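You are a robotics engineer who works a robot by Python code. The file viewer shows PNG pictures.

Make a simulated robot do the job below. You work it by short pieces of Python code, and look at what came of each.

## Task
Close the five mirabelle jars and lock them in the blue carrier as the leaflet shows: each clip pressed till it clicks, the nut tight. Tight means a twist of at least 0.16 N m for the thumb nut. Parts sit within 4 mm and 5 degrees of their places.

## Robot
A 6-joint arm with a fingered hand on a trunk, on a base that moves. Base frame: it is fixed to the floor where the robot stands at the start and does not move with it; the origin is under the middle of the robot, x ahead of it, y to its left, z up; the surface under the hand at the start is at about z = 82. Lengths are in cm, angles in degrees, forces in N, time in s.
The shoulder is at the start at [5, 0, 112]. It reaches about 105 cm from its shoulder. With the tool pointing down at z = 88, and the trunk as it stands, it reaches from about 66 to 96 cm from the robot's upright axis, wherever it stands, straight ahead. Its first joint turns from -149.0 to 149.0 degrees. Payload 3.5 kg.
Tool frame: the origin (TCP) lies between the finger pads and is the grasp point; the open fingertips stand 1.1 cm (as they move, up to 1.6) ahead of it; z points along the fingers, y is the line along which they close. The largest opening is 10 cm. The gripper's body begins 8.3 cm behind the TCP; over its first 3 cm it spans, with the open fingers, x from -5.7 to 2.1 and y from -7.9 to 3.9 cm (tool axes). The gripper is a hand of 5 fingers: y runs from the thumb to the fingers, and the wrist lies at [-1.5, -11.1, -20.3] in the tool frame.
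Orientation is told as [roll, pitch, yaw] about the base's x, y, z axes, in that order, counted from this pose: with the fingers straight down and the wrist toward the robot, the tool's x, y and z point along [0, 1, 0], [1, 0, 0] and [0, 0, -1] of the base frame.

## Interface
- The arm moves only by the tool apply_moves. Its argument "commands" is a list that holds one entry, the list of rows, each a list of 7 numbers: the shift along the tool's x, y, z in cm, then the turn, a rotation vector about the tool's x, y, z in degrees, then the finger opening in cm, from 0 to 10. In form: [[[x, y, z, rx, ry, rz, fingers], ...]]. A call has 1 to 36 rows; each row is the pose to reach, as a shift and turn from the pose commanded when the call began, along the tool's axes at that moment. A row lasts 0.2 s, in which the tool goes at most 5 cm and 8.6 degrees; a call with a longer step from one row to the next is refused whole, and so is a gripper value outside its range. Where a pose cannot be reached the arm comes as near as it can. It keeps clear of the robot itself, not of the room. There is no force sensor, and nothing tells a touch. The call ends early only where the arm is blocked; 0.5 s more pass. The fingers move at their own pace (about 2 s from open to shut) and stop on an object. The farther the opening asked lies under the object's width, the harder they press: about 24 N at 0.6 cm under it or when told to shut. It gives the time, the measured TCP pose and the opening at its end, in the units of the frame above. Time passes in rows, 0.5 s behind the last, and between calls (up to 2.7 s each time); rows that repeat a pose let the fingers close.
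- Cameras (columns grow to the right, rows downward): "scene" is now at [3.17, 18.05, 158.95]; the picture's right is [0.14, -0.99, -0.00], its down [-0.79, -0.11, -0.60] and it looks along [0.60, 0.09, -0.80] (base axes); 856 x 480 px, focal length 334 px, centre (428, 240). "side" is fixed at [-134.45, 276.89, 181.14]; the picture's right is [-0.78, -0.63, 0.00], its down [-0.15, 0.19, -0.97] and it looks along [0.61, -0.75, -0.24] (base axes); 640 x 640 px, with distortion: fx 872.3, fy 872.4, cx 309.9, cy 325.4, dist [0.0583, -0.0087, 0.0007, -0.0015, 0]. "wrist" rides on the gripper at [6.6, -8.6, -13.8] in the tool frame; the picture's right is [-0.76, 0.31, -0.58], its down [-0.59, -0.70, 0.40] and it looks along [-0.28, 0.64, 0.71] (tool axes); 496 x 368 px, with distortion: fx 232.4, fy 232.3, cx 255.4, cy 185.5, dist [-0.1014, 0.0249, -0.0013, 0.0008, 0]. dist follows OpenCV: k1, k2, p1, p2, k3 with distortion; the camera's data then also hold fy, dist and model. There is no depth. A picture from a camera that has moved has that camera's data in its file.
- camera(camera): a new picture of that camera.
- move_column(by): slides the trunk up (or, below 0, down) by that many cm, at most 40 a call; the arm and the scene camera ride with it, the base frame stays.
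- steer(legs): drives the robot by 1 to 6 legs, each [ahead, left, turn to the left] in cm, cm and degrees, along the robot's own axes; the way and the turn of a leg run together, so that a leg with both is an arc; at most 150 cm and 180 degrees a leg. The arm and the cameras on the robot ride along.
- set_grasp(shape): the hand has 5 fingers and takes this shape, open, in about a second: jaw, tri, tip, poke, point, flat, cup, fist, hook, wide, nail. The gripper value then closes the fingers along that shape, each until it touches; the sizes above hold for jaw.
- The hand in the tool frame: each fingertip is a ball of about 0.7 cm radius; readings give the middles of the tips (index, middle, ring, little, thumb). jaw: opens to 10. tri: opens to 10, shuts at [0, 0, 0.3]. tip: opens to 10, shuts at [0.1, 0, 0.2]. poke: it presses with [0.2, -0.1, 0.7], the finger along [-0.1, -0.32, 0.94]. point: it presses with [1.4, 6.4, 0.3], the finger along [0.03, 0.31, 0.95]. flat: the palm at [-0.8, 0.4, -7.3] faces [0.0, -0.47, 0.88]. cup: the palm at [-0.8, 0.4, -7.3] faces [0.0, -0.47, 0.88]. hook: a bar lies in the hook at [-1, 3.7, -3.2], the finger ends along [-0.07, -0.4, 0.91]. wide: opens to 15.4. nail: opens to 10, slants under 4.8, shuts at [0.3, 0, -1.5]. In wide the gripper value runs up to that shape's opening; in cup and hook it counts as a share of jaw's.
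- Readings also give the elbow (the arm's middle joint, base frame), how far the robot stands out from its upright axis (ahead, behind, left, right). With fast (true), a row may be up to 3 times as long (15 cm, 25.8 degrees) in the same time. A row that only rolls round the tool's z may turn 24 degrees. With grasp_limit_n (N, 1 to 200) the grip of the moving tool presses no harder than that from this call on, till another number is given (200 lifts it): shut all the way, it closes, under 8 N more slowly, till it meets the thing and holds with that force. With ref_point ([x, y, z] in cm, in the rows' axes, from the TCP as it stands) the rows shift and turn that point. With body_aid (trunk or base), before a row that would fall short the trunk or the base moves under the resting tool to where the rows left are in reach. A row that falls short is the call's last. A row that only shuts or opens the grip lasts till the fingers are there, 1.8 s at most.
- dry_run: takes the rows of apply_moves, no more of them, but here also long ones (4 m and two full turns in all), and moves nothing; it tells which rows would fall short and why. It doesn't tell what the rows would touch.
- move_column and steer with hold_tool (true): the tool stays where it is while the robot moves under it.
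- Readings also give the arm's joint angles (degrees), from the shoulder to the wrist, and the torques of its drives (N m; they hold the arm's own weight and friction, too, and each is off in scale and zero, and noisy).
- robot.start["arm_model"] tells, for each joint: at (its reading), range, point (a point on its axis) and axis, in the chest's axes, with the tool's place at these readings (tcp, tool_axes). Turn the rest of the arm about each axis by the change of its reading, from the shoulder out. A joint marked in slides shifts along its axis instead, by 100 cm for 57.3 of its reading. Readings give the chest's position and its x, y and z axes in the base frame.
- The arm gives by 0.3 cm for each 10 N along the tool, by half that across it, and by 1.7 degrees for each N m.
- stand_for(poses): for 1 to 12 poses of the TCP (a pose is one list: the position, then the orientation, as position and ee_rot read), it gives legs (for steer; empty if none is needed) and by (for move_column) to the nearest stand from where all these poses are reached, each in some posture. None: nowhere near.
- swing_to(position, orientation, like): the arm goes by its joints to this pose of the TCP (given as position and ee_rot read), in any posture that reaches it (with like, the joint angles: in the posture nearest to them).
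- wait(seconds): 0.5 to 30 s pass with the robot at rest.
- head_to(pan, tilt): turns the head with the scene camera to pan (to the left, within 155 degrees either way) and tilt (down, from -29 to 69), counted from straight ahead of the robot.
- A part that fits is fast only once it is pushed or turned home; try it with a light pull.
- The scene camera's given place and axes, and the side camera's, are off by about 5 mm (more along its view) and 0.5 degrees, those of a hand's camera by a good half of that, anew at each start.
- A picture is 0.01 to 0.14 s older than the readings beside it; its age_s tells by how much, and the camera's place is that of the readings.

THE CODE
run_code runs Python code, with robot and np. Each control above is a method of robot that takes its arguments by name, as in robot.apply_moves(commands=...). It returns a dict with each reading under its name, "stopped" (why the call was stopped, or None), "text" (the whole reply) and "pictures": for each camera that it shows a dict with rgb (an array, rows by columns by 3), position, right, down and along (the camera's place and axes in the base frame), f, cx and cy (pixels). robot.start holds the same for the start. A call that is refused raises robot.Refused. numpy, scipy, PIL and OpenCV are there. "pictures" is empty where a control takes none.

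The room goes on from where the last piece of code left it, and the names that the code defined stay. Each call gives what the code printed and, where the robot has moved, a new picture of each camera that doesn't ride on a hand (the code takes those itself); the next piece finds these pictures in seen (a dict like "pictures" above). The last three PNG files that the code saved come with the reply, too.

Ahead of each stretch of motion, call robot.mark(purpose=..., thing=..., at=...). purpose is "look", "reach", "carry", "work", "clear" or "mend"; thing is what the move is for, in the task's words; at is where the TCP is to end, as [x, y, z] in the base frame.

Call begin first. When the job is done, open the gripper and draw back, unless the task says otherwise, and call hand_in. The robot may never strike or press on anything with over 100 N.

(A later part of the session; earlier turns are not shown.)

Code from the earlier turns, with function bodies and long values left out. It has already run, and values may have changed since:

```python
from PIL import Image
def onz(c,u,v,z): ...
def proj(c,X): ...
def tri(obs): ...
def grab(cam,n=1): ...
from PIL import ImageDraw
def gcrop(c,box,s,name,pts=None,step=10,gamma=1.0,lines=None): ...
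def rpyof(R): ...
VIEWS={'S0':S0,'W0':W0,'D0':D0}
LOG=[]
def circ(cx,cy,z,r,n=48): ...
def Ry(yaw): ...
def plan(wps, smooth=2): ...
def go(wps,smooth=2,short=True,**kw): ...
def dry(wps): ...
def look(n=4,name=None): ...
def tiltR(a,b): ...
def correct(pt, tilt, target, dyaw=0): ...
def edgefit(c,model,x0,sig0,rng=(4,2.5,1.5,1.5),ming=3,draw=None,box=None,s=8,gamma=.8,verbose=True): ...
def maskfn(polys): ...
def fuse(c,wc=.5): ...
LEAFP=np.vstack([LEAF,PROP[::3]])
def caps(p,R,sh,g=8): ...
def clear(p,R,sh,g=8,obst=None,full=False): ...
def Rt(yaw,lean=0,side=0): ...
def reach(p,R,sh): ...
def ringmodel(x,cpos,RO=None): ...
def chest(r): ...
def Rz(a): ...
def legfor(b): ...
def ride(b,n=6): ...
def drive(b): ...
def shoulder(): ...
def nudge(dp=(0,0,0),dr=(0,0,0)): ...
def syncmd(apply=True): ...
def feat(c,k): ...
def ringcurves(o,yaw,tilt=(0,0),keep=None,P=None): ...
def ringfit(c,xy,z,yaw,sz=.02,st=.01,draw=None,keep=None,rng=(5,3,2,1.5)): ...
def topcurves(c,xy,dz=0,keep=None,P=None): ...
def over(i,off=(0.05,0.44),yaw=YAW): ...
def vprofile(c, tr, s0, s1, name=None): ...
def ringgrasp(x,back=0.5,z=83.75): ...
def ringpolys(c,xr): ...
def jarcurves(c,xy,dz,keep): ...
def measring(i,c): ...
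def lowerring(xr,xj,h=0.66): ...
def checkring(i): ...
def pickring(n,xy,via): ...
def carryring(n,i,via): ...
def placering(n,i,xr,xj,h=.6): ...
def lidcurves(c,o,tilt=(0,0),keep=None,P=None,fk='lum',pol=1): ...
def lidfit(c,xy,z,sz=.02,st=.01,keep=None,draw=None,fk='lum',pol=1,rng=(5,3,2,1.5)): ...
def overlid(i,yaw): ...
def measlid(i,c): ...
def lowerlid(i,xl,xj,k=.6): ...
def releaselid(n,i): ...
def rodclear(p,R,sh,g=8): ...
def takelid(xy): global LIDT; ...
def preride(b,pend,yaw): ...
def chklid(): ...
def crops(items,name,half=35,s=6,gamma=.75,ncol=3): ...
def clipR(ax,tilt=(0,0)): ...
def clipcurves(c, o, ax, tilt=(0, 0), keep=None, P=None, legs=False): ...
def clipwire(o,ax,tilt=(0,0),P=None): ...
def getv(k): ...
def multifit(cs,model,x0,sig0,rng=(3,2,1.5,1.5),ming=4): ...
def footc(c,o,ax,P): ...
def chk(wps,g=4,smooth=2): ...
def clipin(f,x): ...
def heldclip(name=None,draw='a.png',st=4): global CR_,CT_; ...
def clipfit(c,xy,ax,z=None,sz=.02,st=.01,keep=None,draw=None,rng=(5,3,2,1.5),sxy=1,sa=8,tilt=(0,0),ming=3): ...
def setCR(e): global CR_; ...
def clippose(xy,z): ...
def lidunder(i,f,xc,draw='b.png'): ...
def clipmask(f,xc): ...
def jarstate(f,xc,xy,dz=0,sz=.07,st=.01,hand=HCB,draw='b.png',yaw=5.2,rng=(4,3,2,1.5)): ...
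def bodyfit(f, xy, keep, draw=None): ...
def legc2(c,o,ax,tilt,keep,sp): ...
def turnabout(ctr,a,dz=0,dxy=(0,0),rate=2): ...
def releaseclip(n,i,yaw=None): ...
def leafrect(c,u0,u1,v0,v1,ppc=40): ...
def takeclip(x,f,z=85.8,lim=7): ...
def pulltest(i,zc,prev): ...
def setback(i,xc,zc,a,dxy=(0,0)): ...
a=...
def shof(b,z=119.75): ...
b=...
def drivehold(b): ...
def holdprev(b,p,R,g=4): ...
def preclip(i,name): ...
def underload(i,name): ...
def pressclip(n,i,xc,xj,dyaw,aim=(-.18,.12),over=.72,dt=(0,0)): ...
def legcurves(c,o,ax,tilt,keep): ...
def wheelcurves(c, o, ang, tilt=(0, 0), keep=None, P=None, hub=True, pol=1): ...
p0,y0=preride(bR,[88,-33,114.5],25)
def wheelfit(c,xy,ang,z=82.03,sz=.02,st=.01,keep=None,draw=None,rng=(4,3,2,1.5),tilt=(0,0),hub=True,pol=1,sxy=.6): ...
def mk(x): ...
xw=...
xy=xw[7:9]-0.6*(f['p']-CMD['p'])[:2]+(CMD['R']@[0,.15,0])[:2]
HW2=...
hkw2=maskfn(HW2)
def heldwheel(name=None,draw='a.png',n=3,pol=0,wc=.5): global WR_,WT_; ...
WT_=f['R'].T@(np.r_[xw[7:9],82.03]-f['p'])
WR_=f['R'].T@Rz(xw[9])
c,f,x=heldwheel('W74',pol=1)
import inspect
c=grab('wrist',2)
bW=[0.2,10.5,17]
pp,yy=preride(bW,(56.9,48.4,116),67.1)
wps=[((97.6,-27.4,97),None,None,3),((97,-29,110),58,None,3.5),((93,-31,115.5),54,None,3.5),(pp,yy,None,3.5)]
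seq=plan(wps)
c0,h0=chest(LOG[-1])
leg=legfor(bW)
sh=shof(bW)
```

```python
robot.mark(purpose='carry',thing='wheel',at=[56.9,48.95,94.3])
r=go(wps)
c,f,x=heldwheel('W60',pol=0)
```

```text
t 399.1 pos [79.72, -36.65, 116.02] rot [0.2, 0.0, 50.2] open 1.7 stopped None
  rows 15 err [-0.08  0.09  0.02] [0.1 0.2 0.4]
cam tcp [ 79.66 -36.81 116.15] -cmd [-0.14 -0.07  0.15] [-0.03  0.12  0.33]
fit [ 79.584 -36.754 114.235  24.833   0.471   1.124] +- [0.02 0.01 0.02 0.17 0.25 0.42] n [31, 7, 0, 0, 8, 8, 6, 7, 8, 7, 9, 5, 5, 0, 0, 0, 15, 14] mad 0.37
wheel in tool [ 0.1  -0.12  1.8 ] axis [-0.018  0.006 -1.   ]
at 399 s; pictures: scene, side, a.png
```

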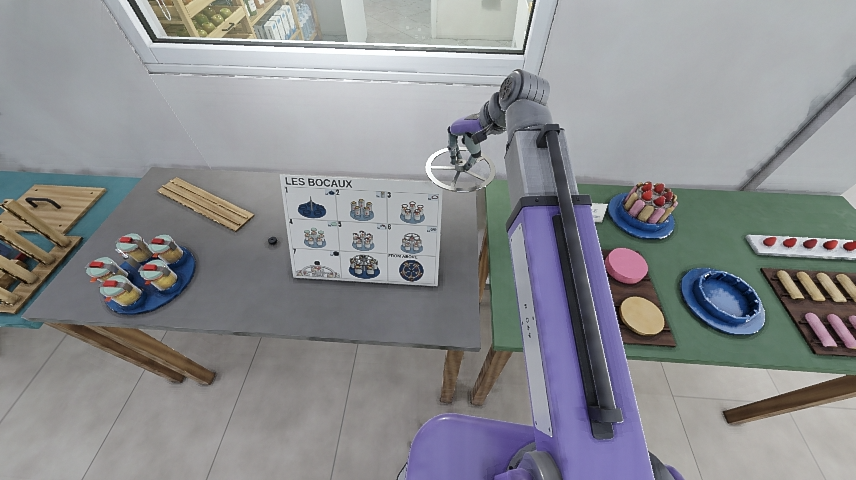

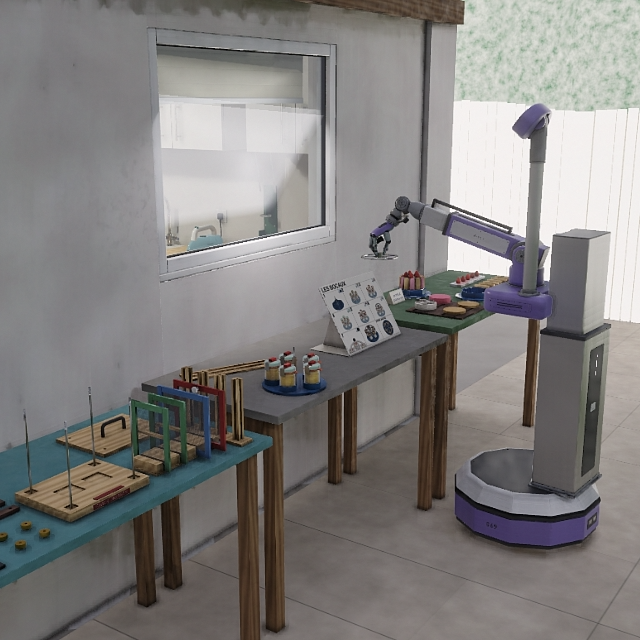

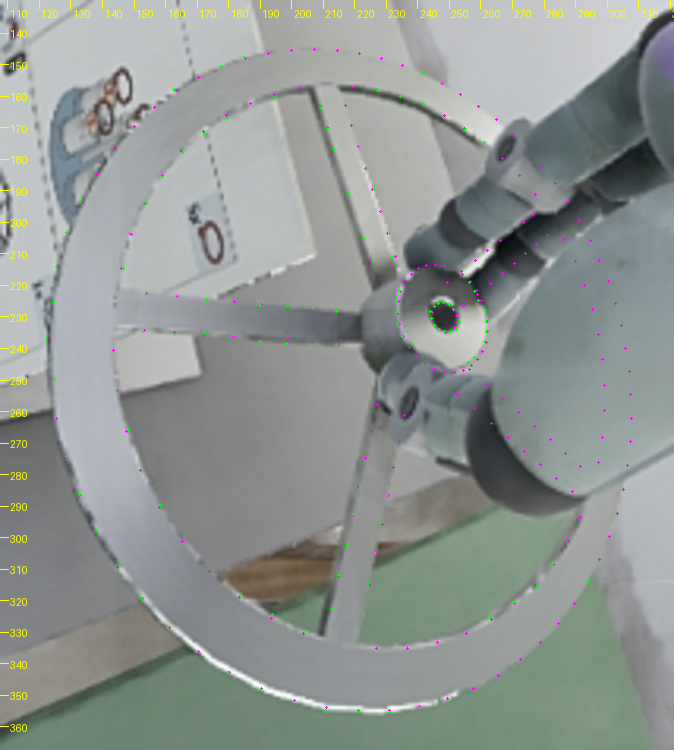

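```python
r=drive(bW)
print(LOG[-1]['text'])
c=look(3,'W61'); Image.fromarray(c['rgb']).resize((1240,920),Image.BICUBIC).save('a.png')
```

```text
t 402.8 pos [56.18, 49.52, 116.15] rot [0.1, 0.2, 67.3] open 1.7 stopped None
 tips [[0.82, 1.52, 0.46], [-0.87, 1.21, 0.45], [-2.22, -2.03, -5.47], [-3.21, -1.73, -6.21], [0.02, -1.84, 0.28]]
 q [-10.5, 106.9, 0.0, 5.6, 23.1, -77.8, -38.4] tau [0.11, 15.2, -0.77, 9.55, 1.07, 0.62, 0.35]
 base [-0.31, 10.75, 17.8] chest [-0.27, 11.2, 119.71] 17.47
 leg [-4.3 68.1 17.3] cmd [ 56.18  49.61 116.  ] [ 0.   0.  67.6]
sync: dp [-0.05 -0.1   0.16] dR [-0.1   0.24 -0.16] 10
t: 402.8
position: [56.18, 49.52, 116.15]
ee_rot: [0.1, 0.2, 67.3]
opening: 1.7
shape: tri
fingertips: [[0.82, 1.52, 0.46], [-0.87, 1.21, 0.45], [-2.22, -2.03, -5.47], [-3.21, -1.73, -6.21], [0.02, -1.84, 0.28]]
joint angles: [-10.5, 106.9, 0.0, 5.6, 23.1, -77.8, -38.4]
joint torques: [0.11, 15.2, -0.77, 9.55, 1.07, 0.62, 0.35]
elbow: [44.94, 33.9, 133.46]
trunk travel left (down, up): [-69.3, 1.7]
robot x, y, heading: [-0.31, 10.75, 17.8]
stands out: [71.7, 34.8, 31.0, 31.1]
chest position: [-0.27, 11.2, 119.71]
chest axes: [[0.9539, 0.3002, -0.0007], [-0.3002, 0.9539, -0.0019], [0.0001, 0.0021, 1.0]]
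head pan, tilt: [8.2, 52.9]
cam tcp [ 56.03  49.38 116.16] -cmd [-0.09 -0.13  0.  ] [-0.14 -0.09 -0.06]
at 403 s; pictures: scene, side, a.png
```

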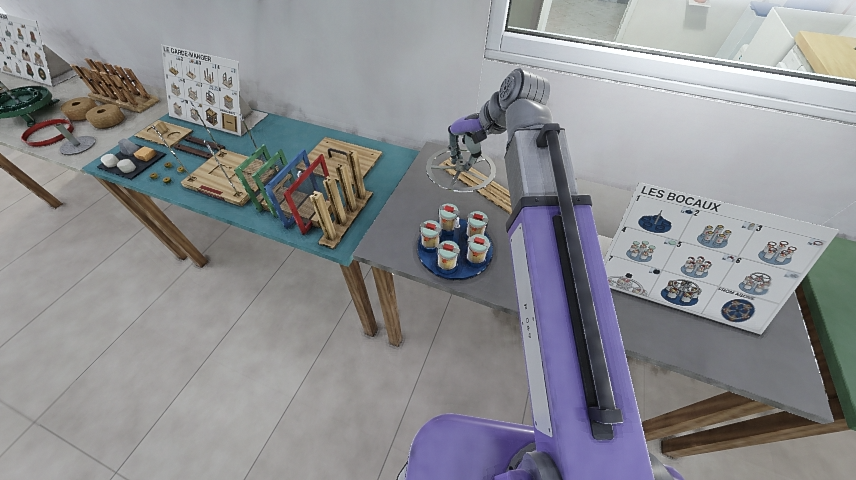

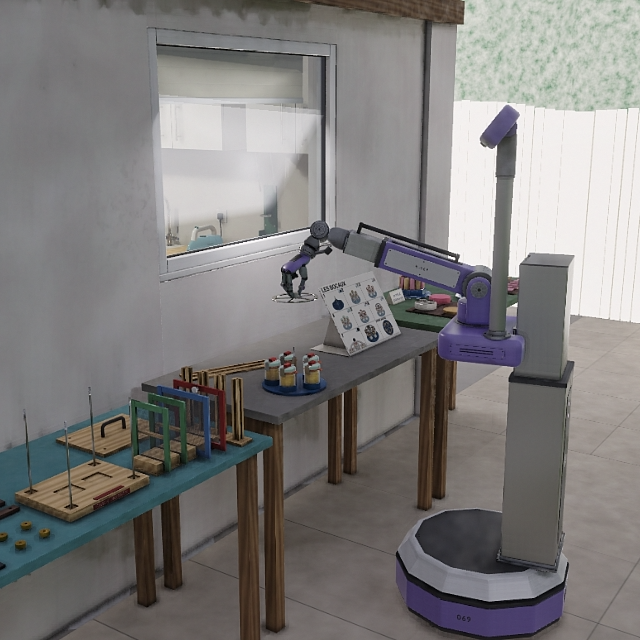

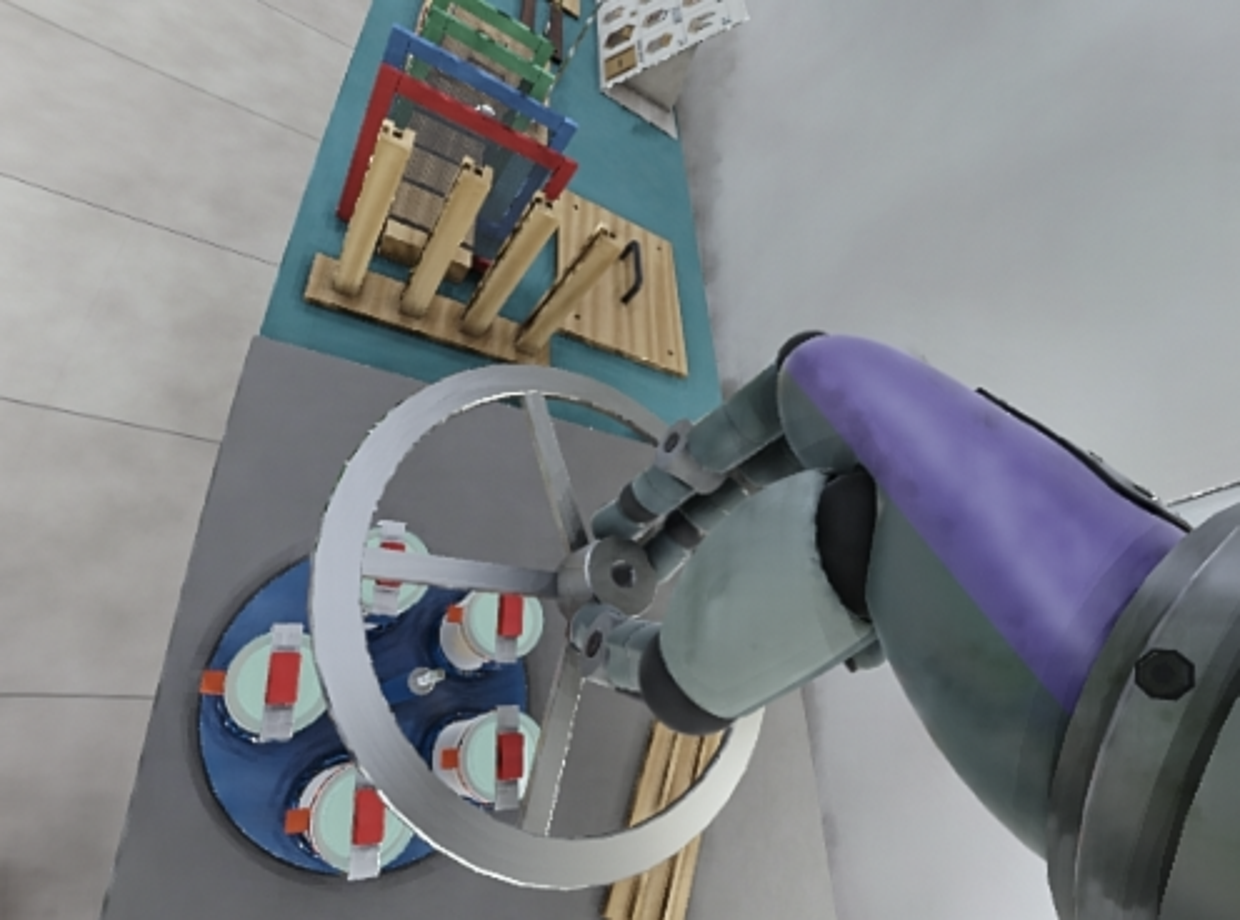

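```python
r=go([((56.9,48.95,106),66.3,None,3.5),((56.9,48.95,102.2),66.3,None,2)])
c,f,x=heldwheel('W62',pol=0,n=5)
P=[proj(f,circ(56.92,48.95,z,r_,20)) for z,r_ in((96.35,.33),(92.55,1.0))]
gcrop(f,(170,200,280,300),9,'b.png',lines=P,gamma=.8)
gcrop(f,(170,200,280,300),9,'c.png',gamma=.8)
```

```text
t 405.0 pos [57.01, 48.75, 102.18] rot [-0.1, 0.1, 66.4] open 1.7 stopped None
  rows 7 err [ 0.11 -0.2  -0.02] [-0.1 -0.1  0.1]
cam tcp [ 56.86  48.77 102.05] -cmd [-0.04 -0.18 -0.15] [-0.1  -0.13  0.15]
fit [ 56.78   48.795 100.334  39.578  -0.292   1.303] +- [0.01 0.01 0.02 0.16 0.21 0.32] n [41, 6, 0, 0, 10, 6, 7, 6, 8, 5, 9, 5, 6, 0, 0, 0, 11, 14] mad 0.31
wheel in tool [ 0.11 -0.11  1.83] axis [-0.021  0.013 -1.   ]
at 405 s; pictures: scene, side, a.png, b.png, c.png
```

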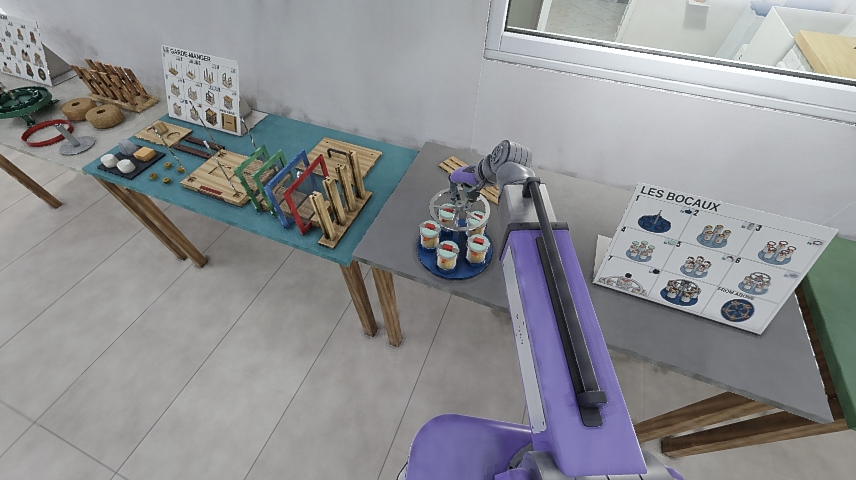

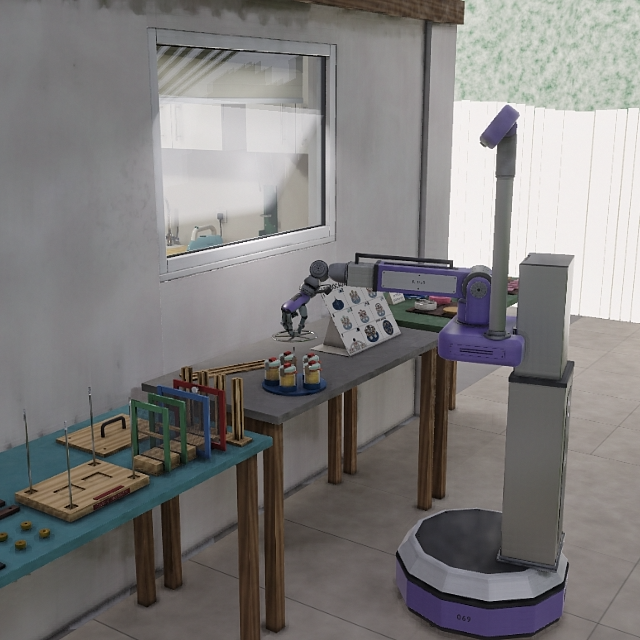

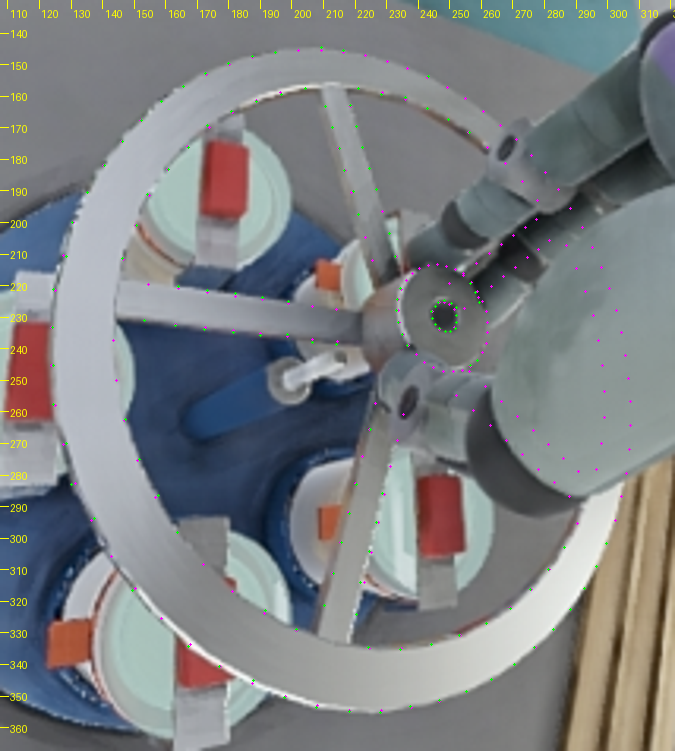

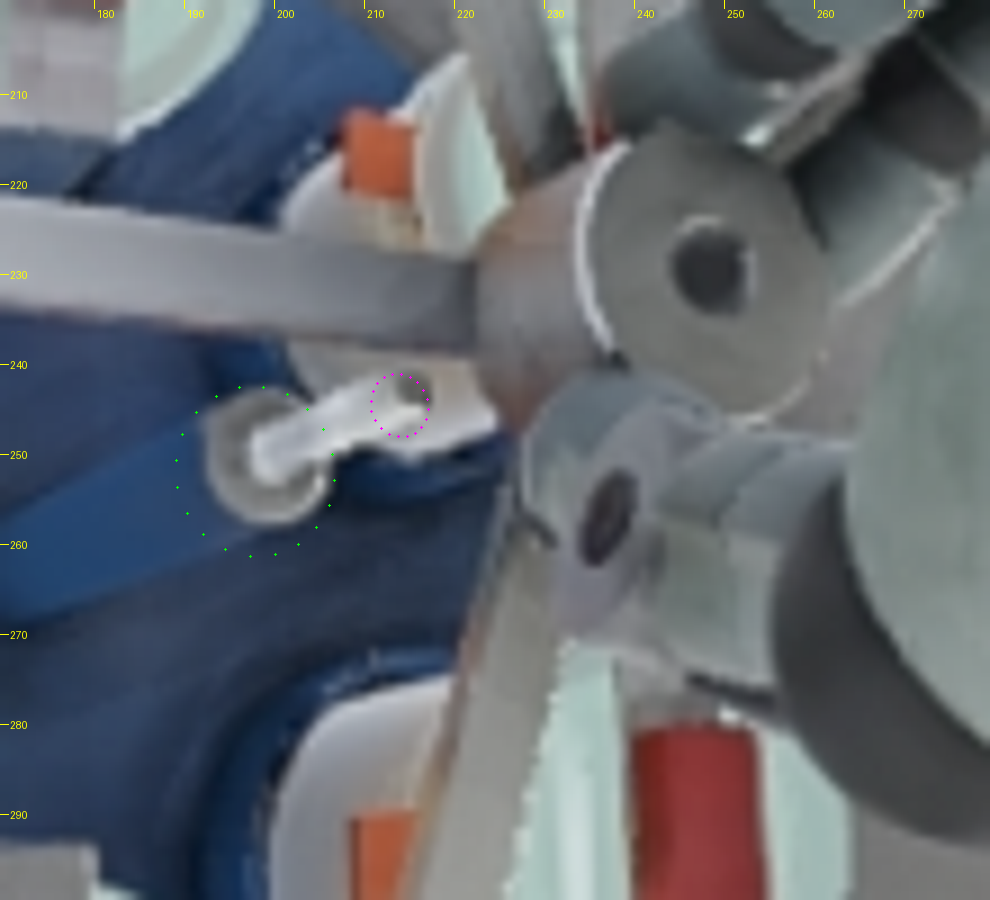

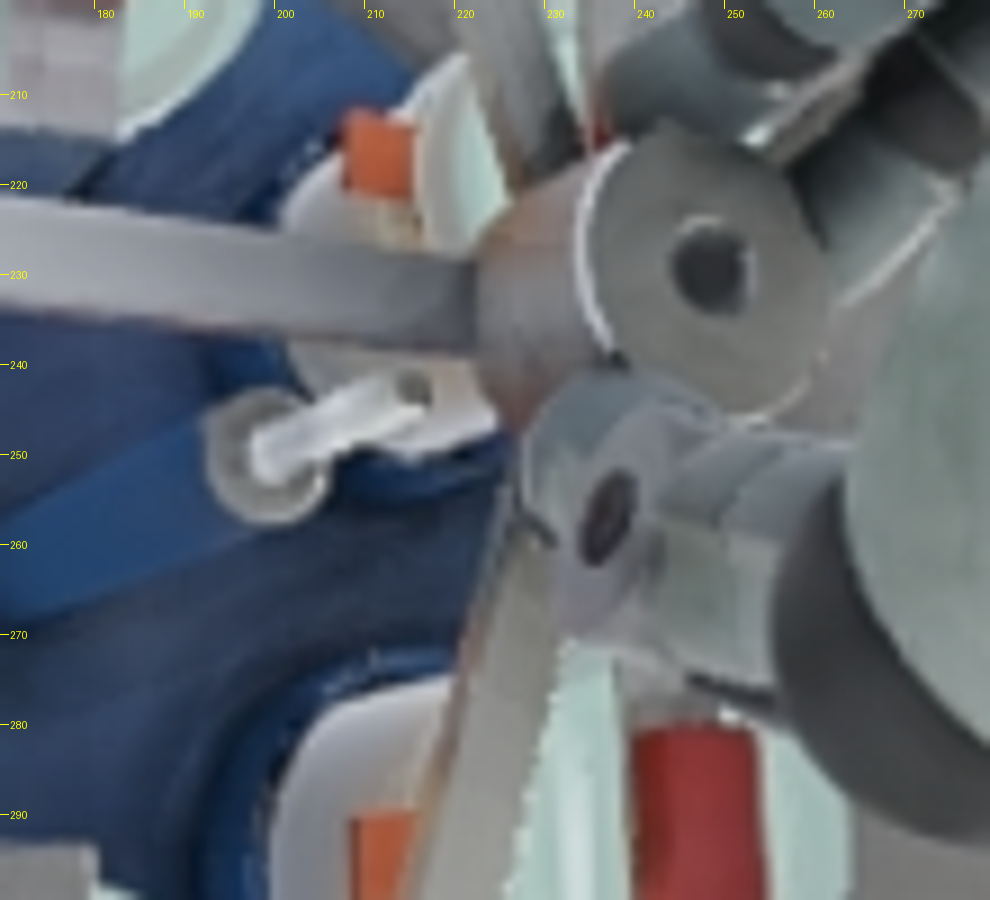

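```python
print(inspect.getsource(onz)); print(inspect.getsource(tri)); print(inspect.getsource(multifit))
f62=fuse(VIEWS['W62']); f61=fuse(VIEWS['W61'])
def postfit(f,z=92.55,sz=.01,xy=(56.95,49.1),draw=None,r0=.8):
    return edgefit(f,lambda x:[(circ(x[0],x[1],x[2],x[3],36),'lum',1,np.array(x[:3]),None)],[*xy,z,r0],[.5,.5,sz,.1],rng=(2.5,2,1.5),draw=draw)
p0=onz(f62,(198.9,249.7),92.55); print(p0, onz(f62,(215.3,242.6),96.35))
a=postfit(f62,xy=np.ravel(p0)[:2],draw='a.png')
b=postfit(f61,xy=a[:2],draw='b.png')
print(f62['position'],f61['position'])
print(tri([f62,f61],[proj(f62,a[:3]),proj(f61,b[:3])]))
print(list(VIEWS.keys()))
```

```text
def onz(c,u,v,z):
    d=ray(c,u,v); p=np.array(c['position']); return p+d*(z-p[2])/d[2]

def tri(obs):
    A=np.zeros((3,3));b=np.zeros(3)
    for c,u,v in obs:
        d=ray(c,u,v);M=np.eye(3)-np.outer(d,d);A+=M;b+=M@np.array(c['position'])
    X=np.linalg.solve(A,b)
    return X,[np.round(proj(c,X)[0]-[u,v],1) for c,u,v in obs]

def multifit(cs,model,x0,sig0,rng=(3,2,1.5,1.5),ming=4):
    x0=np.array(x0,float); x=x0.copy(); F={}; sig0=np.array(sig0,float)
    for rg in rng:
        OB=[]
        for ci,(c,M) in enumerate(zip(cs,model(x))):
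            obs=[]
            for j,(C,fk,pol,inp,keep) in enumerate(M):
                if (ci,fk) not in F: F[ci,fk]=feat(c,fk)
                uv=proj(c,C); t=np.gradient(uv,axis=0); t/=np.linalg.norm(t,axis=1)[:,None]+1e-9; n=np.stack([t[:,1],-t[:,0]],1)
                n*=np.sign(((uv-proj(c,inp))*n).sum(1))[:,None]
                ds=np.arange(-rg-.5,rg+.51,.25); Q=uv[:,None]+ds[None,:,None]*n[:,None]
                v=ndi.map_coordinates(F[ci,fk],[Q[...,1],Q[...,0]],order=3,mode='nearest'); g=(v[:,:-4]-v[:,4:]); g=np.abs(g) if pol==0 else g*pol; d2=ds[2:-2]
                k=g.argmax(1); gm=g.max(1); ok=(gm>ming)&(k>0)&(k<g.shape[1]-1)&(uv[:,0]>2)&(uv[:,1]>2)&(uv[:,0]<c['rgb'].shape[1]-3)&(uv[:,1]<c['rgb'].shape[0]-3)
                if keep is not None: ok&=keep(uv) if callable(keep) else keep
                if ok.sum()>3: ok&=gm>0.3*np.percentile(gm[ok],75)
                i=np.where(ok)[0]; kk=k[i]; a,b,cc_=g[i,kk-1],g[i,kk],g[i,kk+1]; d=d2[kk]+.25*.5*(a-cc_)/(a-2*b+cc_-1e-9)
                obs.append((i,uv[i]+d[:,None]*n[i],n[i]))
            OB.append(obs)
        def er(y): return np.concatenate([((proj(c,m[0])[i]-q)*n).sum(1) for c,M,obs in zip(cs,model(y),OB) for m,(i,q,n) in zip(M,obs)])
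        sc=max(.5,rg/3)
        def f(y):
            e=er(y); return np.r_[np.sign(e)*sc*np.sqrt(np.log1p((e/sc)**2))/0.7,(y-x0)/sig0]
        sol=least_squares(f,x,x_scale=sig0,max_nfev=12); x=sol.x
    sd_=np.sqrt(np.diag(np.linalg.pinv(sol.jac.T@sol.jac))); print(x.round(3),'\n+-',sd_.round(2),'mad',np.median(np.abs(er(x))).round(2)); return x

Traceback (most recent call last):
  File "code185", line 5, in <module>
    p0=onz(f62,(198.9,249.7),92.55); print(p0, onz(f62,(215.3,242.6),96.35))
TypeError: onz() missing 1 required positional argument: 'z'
at 405 s; pictures: none, as the robot has not moved
```

```python
p0=onz(f62,198.9,249.7,92.55); print(p0, onz(f62,215.3,242.6,96.35))
a=postfit(f62,xy=np.ravel(p0)[:2],draw='a.png')
b=postfit(f61,xy=a[:2],draw='b.png')
print(f62['position'],f61['position'])
print(tri([(f62,*proj(f62,a[:3])[0]),(f61,*proj(f61,b[:3])[0])]))
print(list(VIEWS.keys()))
for k,c in VIEWS.items():
    if not k.startswith('W') or 'rd' not in c: continue
    f=fuse(c); uv=proj(f,(56.92,48.95,92.55))[0]; d=np.array((56.92,48.95,92.55))-f['position']
    if d@f['along']>5 and 0<uv[0]<496 and 0<uv[1]<368 and np.linalg.norm(d)<40: print(k,uv.round(0),np.linalg.norm(d).round(1),f['position'].round(1),f['p'].round(1),rpyof(f['R']).round(0))
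```

```text
[56.998 49.181 92.55 ] [57.051 49.155 96.35 ]
fit [57.059 49.146 92.55   0.814] +- [0.02 0.02 0.01 0.01] n [32] mad 0.07
fit [57.031 49.066 92.55   0.842] +- [0.03 0.03 0.01 0.02] n [34] mad 0.04
[ 47.446  43.612 116.222] [ 46.795  44.108 130.266]
(array([56.902, 49.029, 92.973]), [array([0.1, 0.2]), array([-0.1, -0.1])])
['S0', 'W0', 'D0', 'W1', 'S1', 'W2', 'S2', 'W5', 'W6', 'W8', 'W9', 'W10', 'W11', 'W12', 'W13', 'S3', 'W14', 'W15', 'W16', 'W17', 'S4', 'S5', 'W19', 'W23', 'W30', 'L4', 'W31', 'W32', 'W33', 'W34', 'L1', 'S6', 'W35', 'W36', 'W37', 'W38', 'W39', 'W40', 'W41', 'W42', 'W43', 'W44', 'W45', 'W46', 'W47', 'CL0', 'W48', 'S7', 'W49', 'W50', 'W51', 'W52', 'CL1', 'W53', 'W54', 'W55', 'W56', 'W57', 'W58', 'W59', 'W60', 'CL2', 'W61', 'W62', 'W63', 'W64', 'CL3', 'W65', 'W66', 'W67', 'W68', 'CL4', 'W70', 'S8', 'W71', 'W72', 'W73', 'W74']
W5 [140. 244.] 14.3 [ 53.2  48.3 106.3] [63.6 45.1 92.3] [ 0. -0. 20.]
W6 [139. 236.] 14.2 [ 53.1  47.9 106.2] [63.4 44.7 92.1] [ 0.  0. 20.]
W8 [314. 303.] 20.0 [ 58.5  63.8 105.9] [62.7 53.8 91.8] [ -0.   0. -30.]
W10 [323. 275.] 21.3 [ 43.6  58.9 105.9] [54.  56.  91.8] [-0.  0. 22.]
W12 [198. 139.] 17.9 [ 50.6  59.1 105.8] [49.2 48.4 91.7] [ -0.   0. -60.]
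W13 [103. 241.] 20.5 [ 54.2  52.3 112.6] [50.9 42.  98.5] [ -0.   0. -70.]
W16 [164. 163.] 15.9 [ 48.3  50.  105.8] [55.1 41.5 91.8] [  0.  -0. -14.]
W32 [263. 157.] 21.9 [ 41.8  56.3 106.6] [49.4 48.6 92.5] [-0.  0. -8.]
W34 [177. 156.] 17.4 [ 46.7  48.2 106.6] [55.3 41.6 92.6] [-0.  0. -0.]
W38 [258. 179.] 24.2 [ 40.4  54.5 109.4] [49.5 48.4 95.4] [-2.  1.  6.]
W39 [266. 172.] 23.1 [ 40.5  54.3 107.8] [49.6 48.3 93.9] [-2.  1.  6.]
W40 [276. 165.] 22.1 [ 40.4  54.3 106.2] [49.6 48.3 92.3] [-2.  1.  6.]
W41 [278. 164.] 22.0 [ 40.4  54.3 106. ] [49.6 48.3 92.1] [-2.  0.  6.]
W42 [273. 168.] 22.4 [ 40.5  54.4 106.8] [49.6 48.3 92.8] [-2.  1.  6.]
W43 [273. 168.] 22.4 [ 40.5  54.4 106.8] [49.6 48.3 92.8] [-2.  1.  6.]
W44 [273. 163.] 22.0 [ 40.7  54.7 106.2] [49.6 48.2 92.3] [-2.  1.  3.]
W45 [256. 177.] 24.0 [ 40.5  54.3 109.2] [49.6 48.3 95.2] [-0.  0.  4.]
W46 [277. 165.] 22.4 [ 40.1  53.7 106.5] [49.4 48.2 92.4] [-0.  0.  7.]
W47 [283. 171.] 22.6 [ 39.5  52.9 106.5] [49.4 48.3 92.4] [ 0.  0. 12.]
W51 [167. 170.] 19.8 [ 46.4  47.9 109.3] [55.2 41.5 95.3] [ 0. -0.  1.]
W52 [181. 146.] 17.2 [ 46.2  47.3 106. ] [55.3 41.3 92. ] [ 0. -0.  4.]
W59 [133. 273.] 16.3 [ 53.2  51.6 108.2] [63.5 45.  95.4] [-6. -2.  9.]
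W61 [167. 273.] 39.4 [ 46.8  44.1 130.3] [ 56.1  49.5 116.2] [ 0.  0. 67.]
W62 [198. 252.] 26.0 [ 47.4  43.6 116.2] [ 56.9  48.9 102.2] [-0.  0. 66.]
W63 [243. 342.] 20.1 [ 53.4  59.4 109.4] [62.9 54.1 95.3] [-0.  0.  8.]
W64 [273. 345.] 17.6 [ 53.3  59.6 106.1] [62.8 54.1 92.1] [-0. -0.  7.]
W67 [292. 259.] 24.5 [ 44.7  62.7 108.8] [54.1 56.1 95.3] [-4. -1.  5.]
W68 [316. 254.] 22.6 [ 44.7  63.1 105.3] [54.2 56.1 92.1] [-5. -1.  5.]
at 405 s; pictures: a.png, b.png
```

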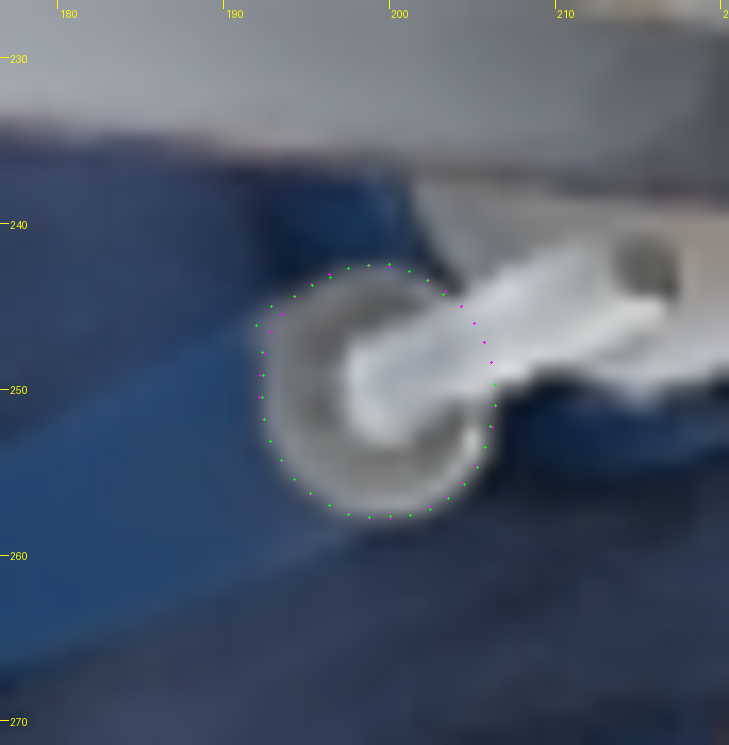

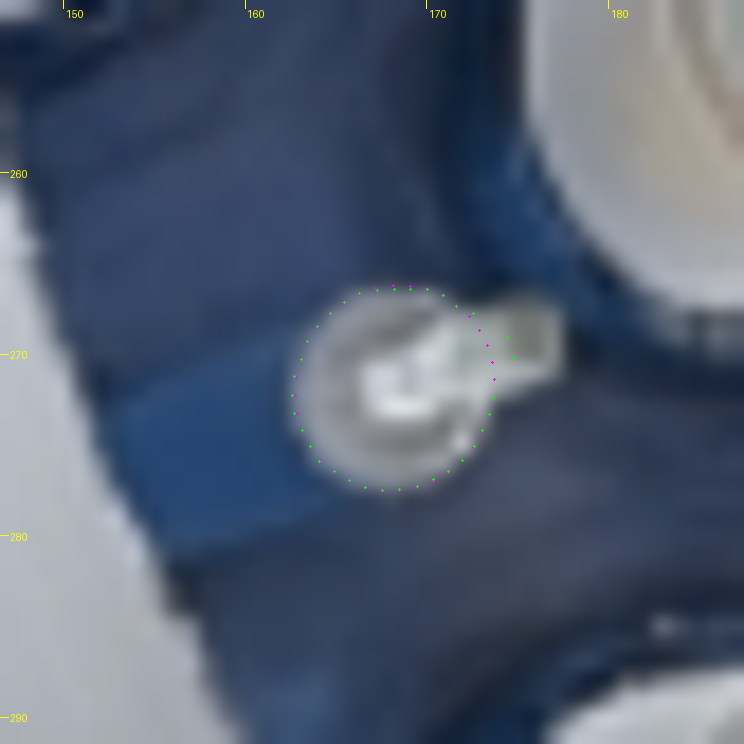

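```python
ks=['W5','W6','W8','W10','W12','W13','W16','W32','W34','W38','W40','W47','W51','W52','W59','W63','W64','W67','W68','W61','W62']
ims=[];obs=[]
for k in ks:
    f=fuse(VIEWS[k]); print(k,end=' ')
    a=edgefit(f,lambda x:[(circ(x[0],x[1],92.6,x[2],36),'lum',1,np.array([x[0],x[1],92.6]),None)],[56.95,49.0,.8],[.3,.3,.02],rng=(3.5,2,1.5))
    uv=proj(f,(a[0],a[1],92.6))[0]; ut=proj(f,(a[0],a[1],96.35))[0]; m=(uv+ut)/2
    obs.append((f,*uv))
    ims.append(gcrop(f,(m[0]-35,m[1]-35,m[0]+35,m[1]+35),4,None,step=0,lines=[proj(f,circ(a[0],a[1],92.6,a[2],20)),proj(f,circ(a[0],a[1],96.35,.25,10))],gamma=.8).resize((280,280)))
M=Image.new('RGB',(280*6,280*4))
for i,im in enumerate(ims):
    ImageDraw.Draw(im).text((3,3),ks[i],fill=(255,255,0)); M.paste(im,(280*(i%6),280*(i//6)))
M.save('a.png')
```

```text
W5 fit [56.896 48.808  0.799] +- [0.01 0.01 0.01] n [29] mad 0.13
W6 fit [57.03  48.939  0.8  ] +- [0.01 0.01 0.01] n [31] mad 0.1
W8 fit [56.977 48.931  0.808] +- [0.01 0.02 0.01] n [32] mad 0.11
W10 fit [56.899 48.996  0.803] +- [0.04 0.04 0.02] n [12] mad 0.26
W12 fit [56.903 48.859  0.804] +- [0.02 0.02 0.01] n [28] mad 0.11
W13 fit [56.986 48.937  0.803] +- [0.01 0.01 0.01] n [31] mad 0.09
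W16 fit [56.943 48.974  0.779] +- [0.02 0.01 0.01] n [30] mad 0.15
W32 fit [56.903 48.908  0.789] +- [0.02 0.02 0.01] n [30] mad 0.13
W34 fit [56.894 48.975  0.793] +- [0.02 0.02 0.01] n [26] mad 0.1
W38 fit [56.994 49.     0.777] +- [0.03 0.03 0.01] n [31] mad 0.13
W40 fit [56.822 48.958  0.797] +- [0.04 0.03 0.02] n [16] mad 0.09
W47 fit [57.026 48.954  0.8  ] +- [0.04 0.03 0.02] n [14] mad 0.09
W51 fit [56.98  48.943  0.796] +- [0.02 0.01 0.01] n [31] mad 0.1
W52 fit [56.665 48.871  0.775] +- [0.02 0.01 0.01] n [29] mad 0.16
W59 fit [56.946 48.928  0.8  ] +- [0.01 0.01 0.01] n [32] mad 0.08
W63 fit [56.901 48.852  0.808] +- [0.01 0.02 0.01] n [32] mad 0.07
W64 fit [56.81  49.161  0.787] +- [0.01 0.01 0.01] n [31] mad 0.1
W67 numpy/_core/fromnumeric.py:3860: RuntimeWarning: Mean of empty slice.
  return _methods._mean(a, axis=axis, dtype=dtype,
numpy/_core/_methods.py:144: RuntimeWarning: invalid value encountered in scalar divide
  ret = ret.dtype.type(ret / rcount)
fit [56.95 49.    0.8 ] +- [0.3  0.3  0.02] n [0] mad nan
W68 fit [56.95 49.    0.8 ] +- [0.3  0.3  0.02] n [0] mad nan
W61 fit [57.009 49.054  0.82 ] +- [0.03 0.03 0.01] n [34] mad 0.12
W62 fit [57.038 49.133  0.808] +- [0.02 0.02 0.01] n [32] mad 0.07
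at 405 s; pictures: a.png
```

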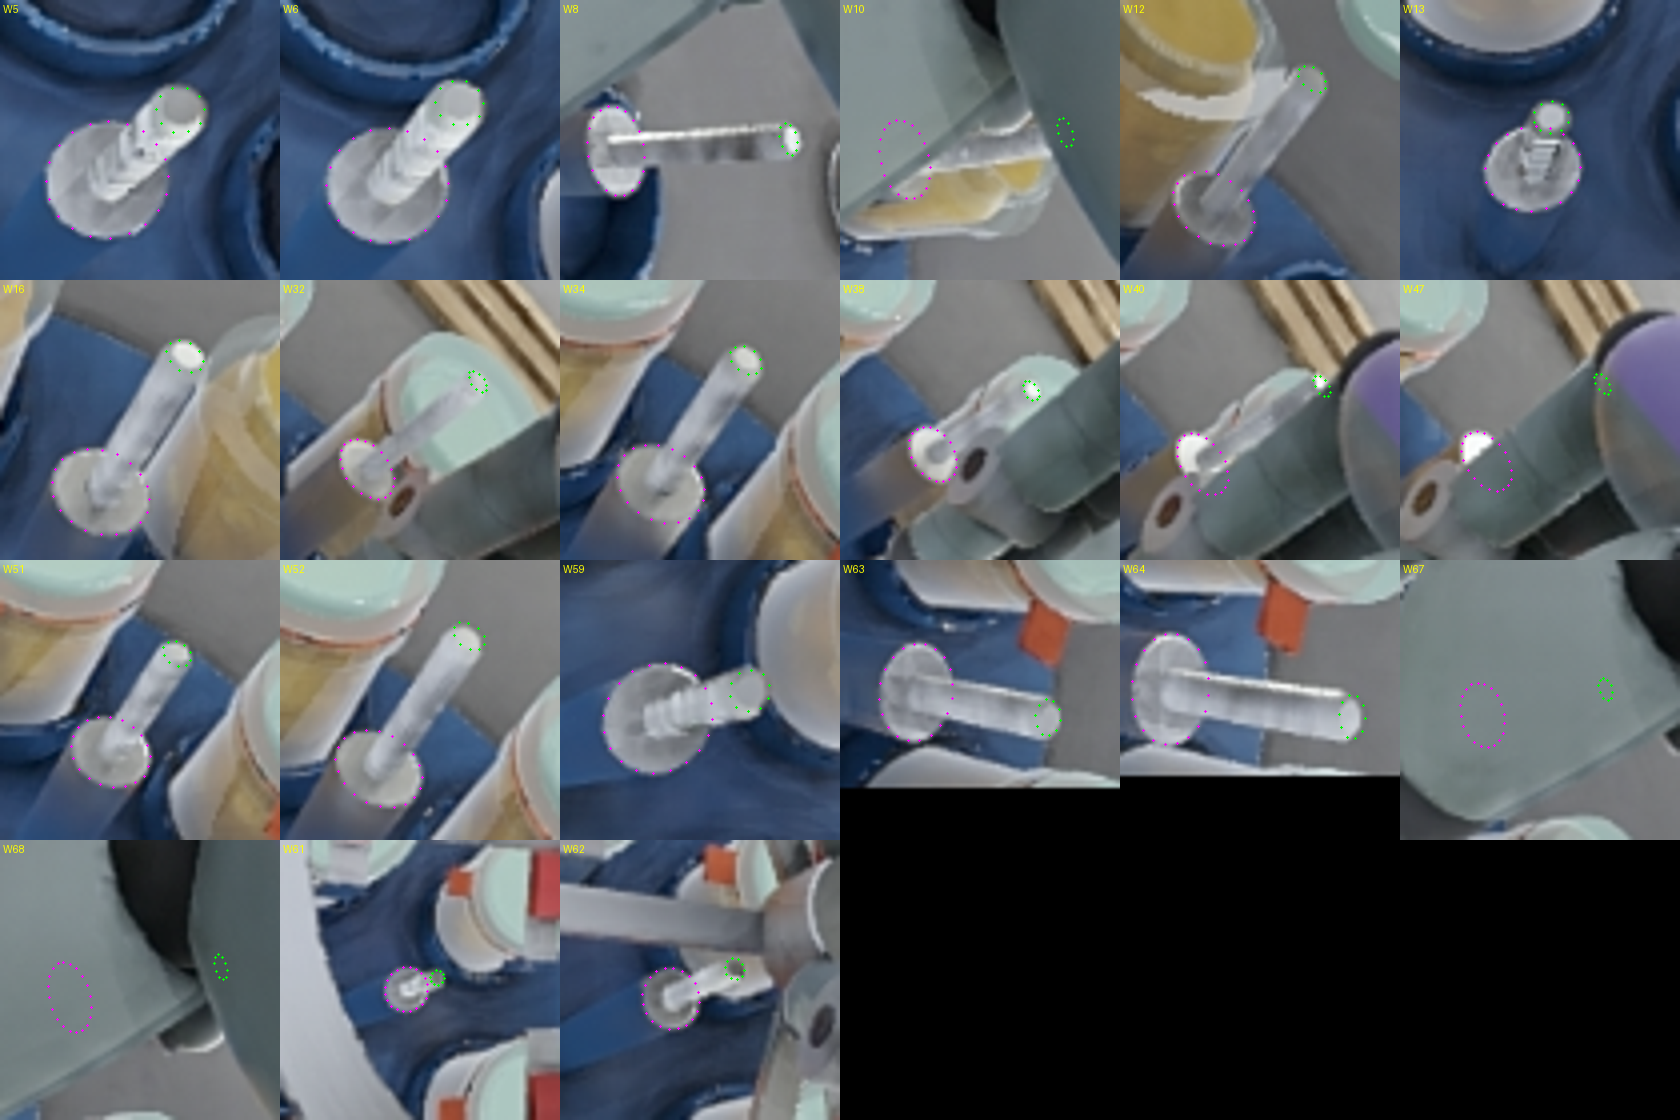

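```python
xw=x.copy()
p,R=correct(xw[:3],xw[4:6]*.8,(57.03,49.12,96.95),dyaw=40.35-40.0)
print(p,rpyof(R))
r=go([(p,R,None,1.5)])
def postxy(f,draw=None,keep=None,x0=(57.0,49.05)):
    return edgefit(f,lambda x:[(circ(x[0],x[1],92.6,x[2],48),'lum',1,np.array([x[0],x[1],92.6]),keep)],[*x0,.805],[.3,.3,.005],rng=(3,2,1.5),draw=draw)
c,f,x=heldwheel('V1',pol=0,n=5)
a=postxy(f,'b.png')
gcrop(f,(180,200,280,290),10,'c.png',gamma=.8,lines=[proj(f,circ(a[0],a[1],92.6,.8,24)),proj(f,circ(a[0],a[1],96.35,.3,12)),proj(f,circ(x[0],x[1],x[2],1.3,24))])
print('rod-wheel',a[:2]-x[:2],LOG[-1]['joint torques'] if 'joint torques' in LOG[-1] else LOG[-1].keys())
```

```text
[57.115 49.268 98.818] [-0.861 -0.633 66.655]
t 406.5 pos [57.19, 49.23, 98.78] rot [-0.8, -0.5, 66.3] open 1.5 stopped None
  rows 5 err [ 0.08 -0.04 -0.04] [-0.1  0.1 -0.4]
cam tcp [57.12 49.11 98.92] -cmd [ 0.   -0.16  0.1 ] [-0.06 -0.   -0.24]
fit [56.98  49.179 96.955 40.019 -0.142  1.815] +- [0.01 0.01 0.02 0.16 0.22 0.31] n [40, 6, 0, 0, 8, 5, 7, 8, 8, 5, 9, 5, 6, 0, 0, 0, 16, 13] mad 0.3
wheel in tool [ 0.15 -0.12  1.87] axis [-0.043  0.025 -0.999]
fit [56.988 49.055  0.805] +- [0.02 0.02 0.  ] n [40] mad 0.16
rod-wheel [ 0.008 -0.124] [0.02, 15.41, -0.46, 0.24, 1.3, 0.45, 0.27]
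at 407 s; pictures: scene, side, a.png, b.png, c.png
```

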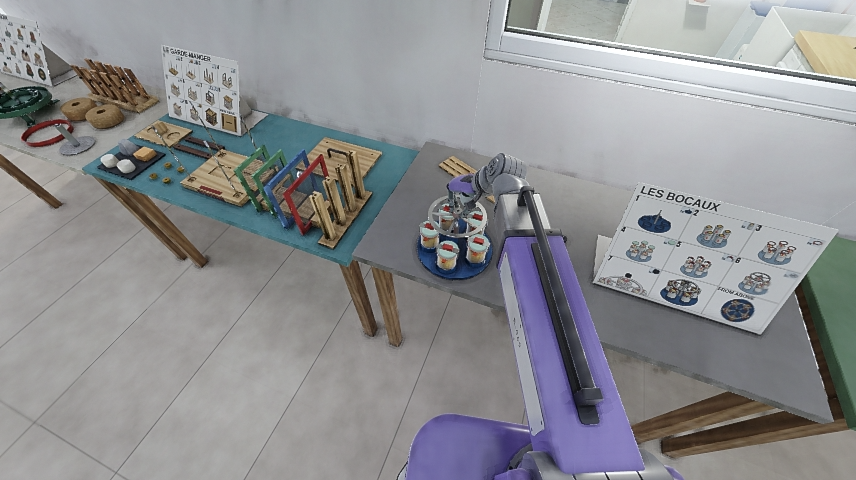

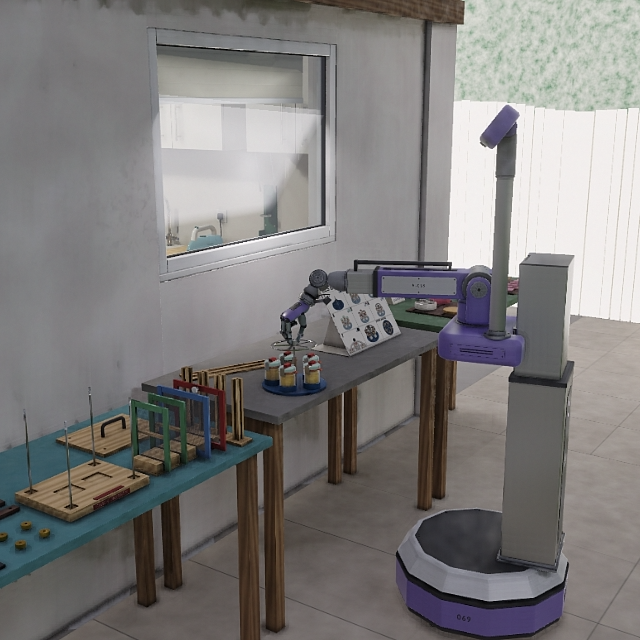

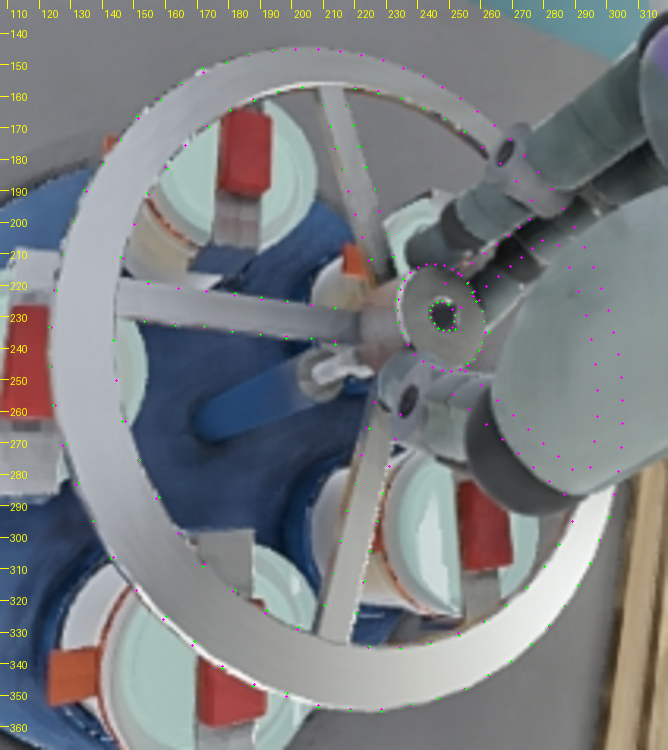

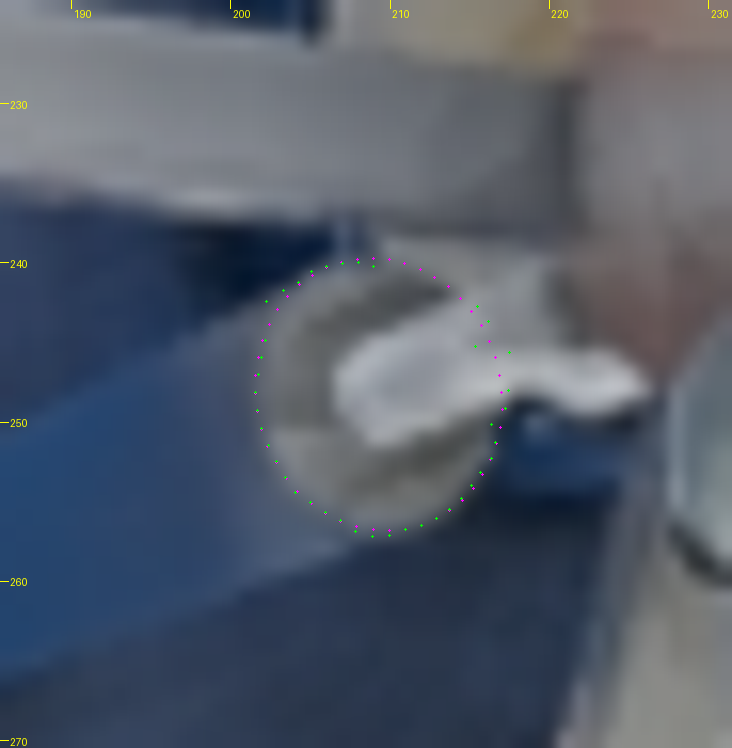

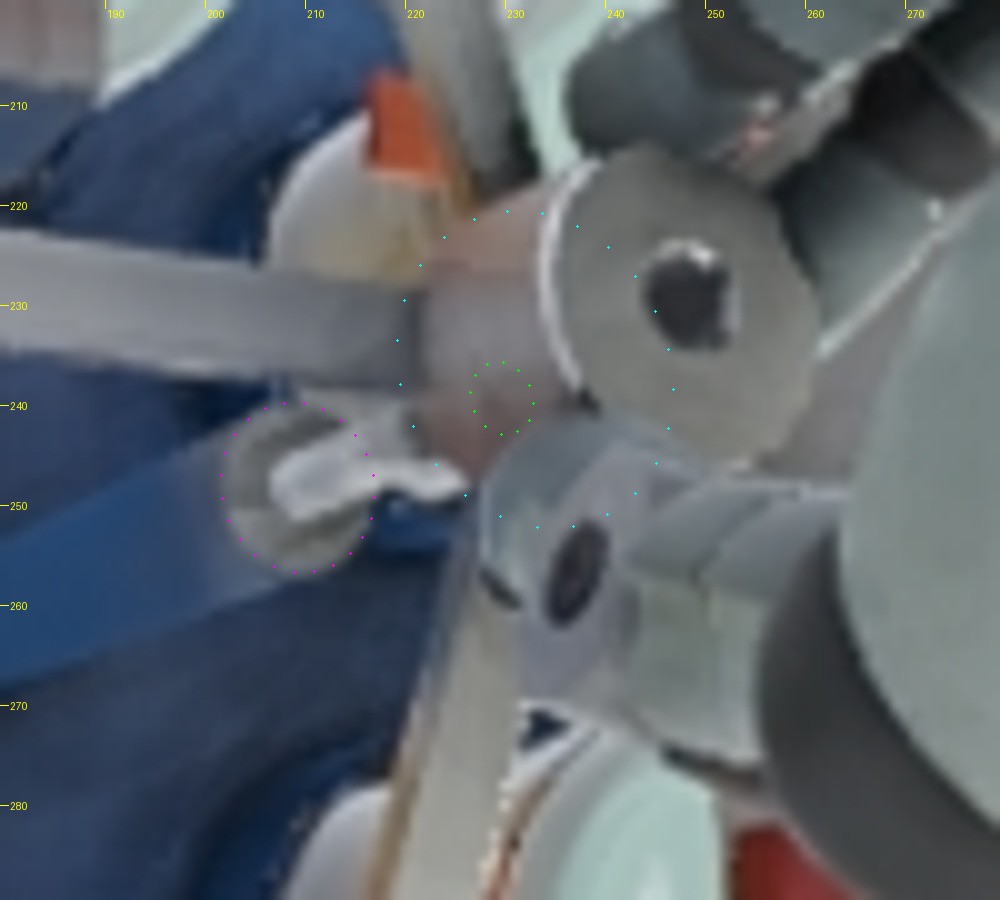

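```python
print(LOG[-1]['fingertips'],LOG[-1]['opening'])
xw=x.copy(); tgt=np.array([a[0],a[1]])
p1,R1=correct(xw[:3],xw[4:6]*.8,(*tgt,96.6),dyaw=.3)
r=go([(p1,R1,None,.3),(p1-[0,0,.9],R1,None,.25)],smooth=1,short=False)
c,f,x=heldwheel('V2',pol=0,n=5)
a=postxy(f,'b.png')
gcrop(f,(180,200,280,290),10,'c.png',gamma=.8,lines=[proj(f,circ(a[0],a[1],92.6,.8,24)),proj(f,circ(a[0],a[1],96.35,.3,12)),proj(f,circ(x[0],x[1],x[2],1.3,24))])
print('rod-wheel',a[:2]-x[:2])
```

```text
[[0.82, 1.52, 0.46], [-0.87, 1.21, 0.45], [-2.22, -2.03, -5.47], [-3.21, -1.73, -6.21], [0.02, -1.84, 0.28]] 1.5
t 407.9 pos [57.22, 48.98, 97.5] rot [-2.1, -1.2, 67.0] open 1.53 stopped None
 tips [[0.91, 1.44, 0.38], [-0.87, 1.21, 0.45], [-2.22, -2.03, -5.47], [-3.21, -1.73, -6.21], [0.02, -1.8, 0.35]]
 q [-10.2, 87.9, 0.0, 4.1, 25.7, -58.3, -47.8] tau [0.46, 14.48, -0.6, -0.67, 1.25, 0.61, 0.28]
 base [-0.29, 10.71, 17.8] chest [-0.3, 11.0, 119.71] 17.46
  rows 6 err [ 0.14 -0.16 -0.07] [-0.1  0.1  0. ]
cam tcp [57.03 49.03 97.59] -cmd [-0.04 -0.11  0.03] [-0.16  0.11 -0.13]
fit [57.019 49.007 95.687 42.252 -0.014 -0.418] +- [0.01 0.01 0.02 0.15 0.2  0.32] n [41, 7, 0, 0, 10, 8, 8, 7, 7, 7, 9, 5, 5, 0, 0, 0, 13, 14] mad 0.23
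wheel in tool [ 0.12 -0.13  1.86] axis [-0.03   0.018 -0.999]
fit [56.966 48.985  0.805] +- [0.03 0.03 0.  ] n [16] mad 0.09
rod-wheel [-0.053 -0.022]
at 408 s; pictures: scene, side, a.png, b.png, c.png
```

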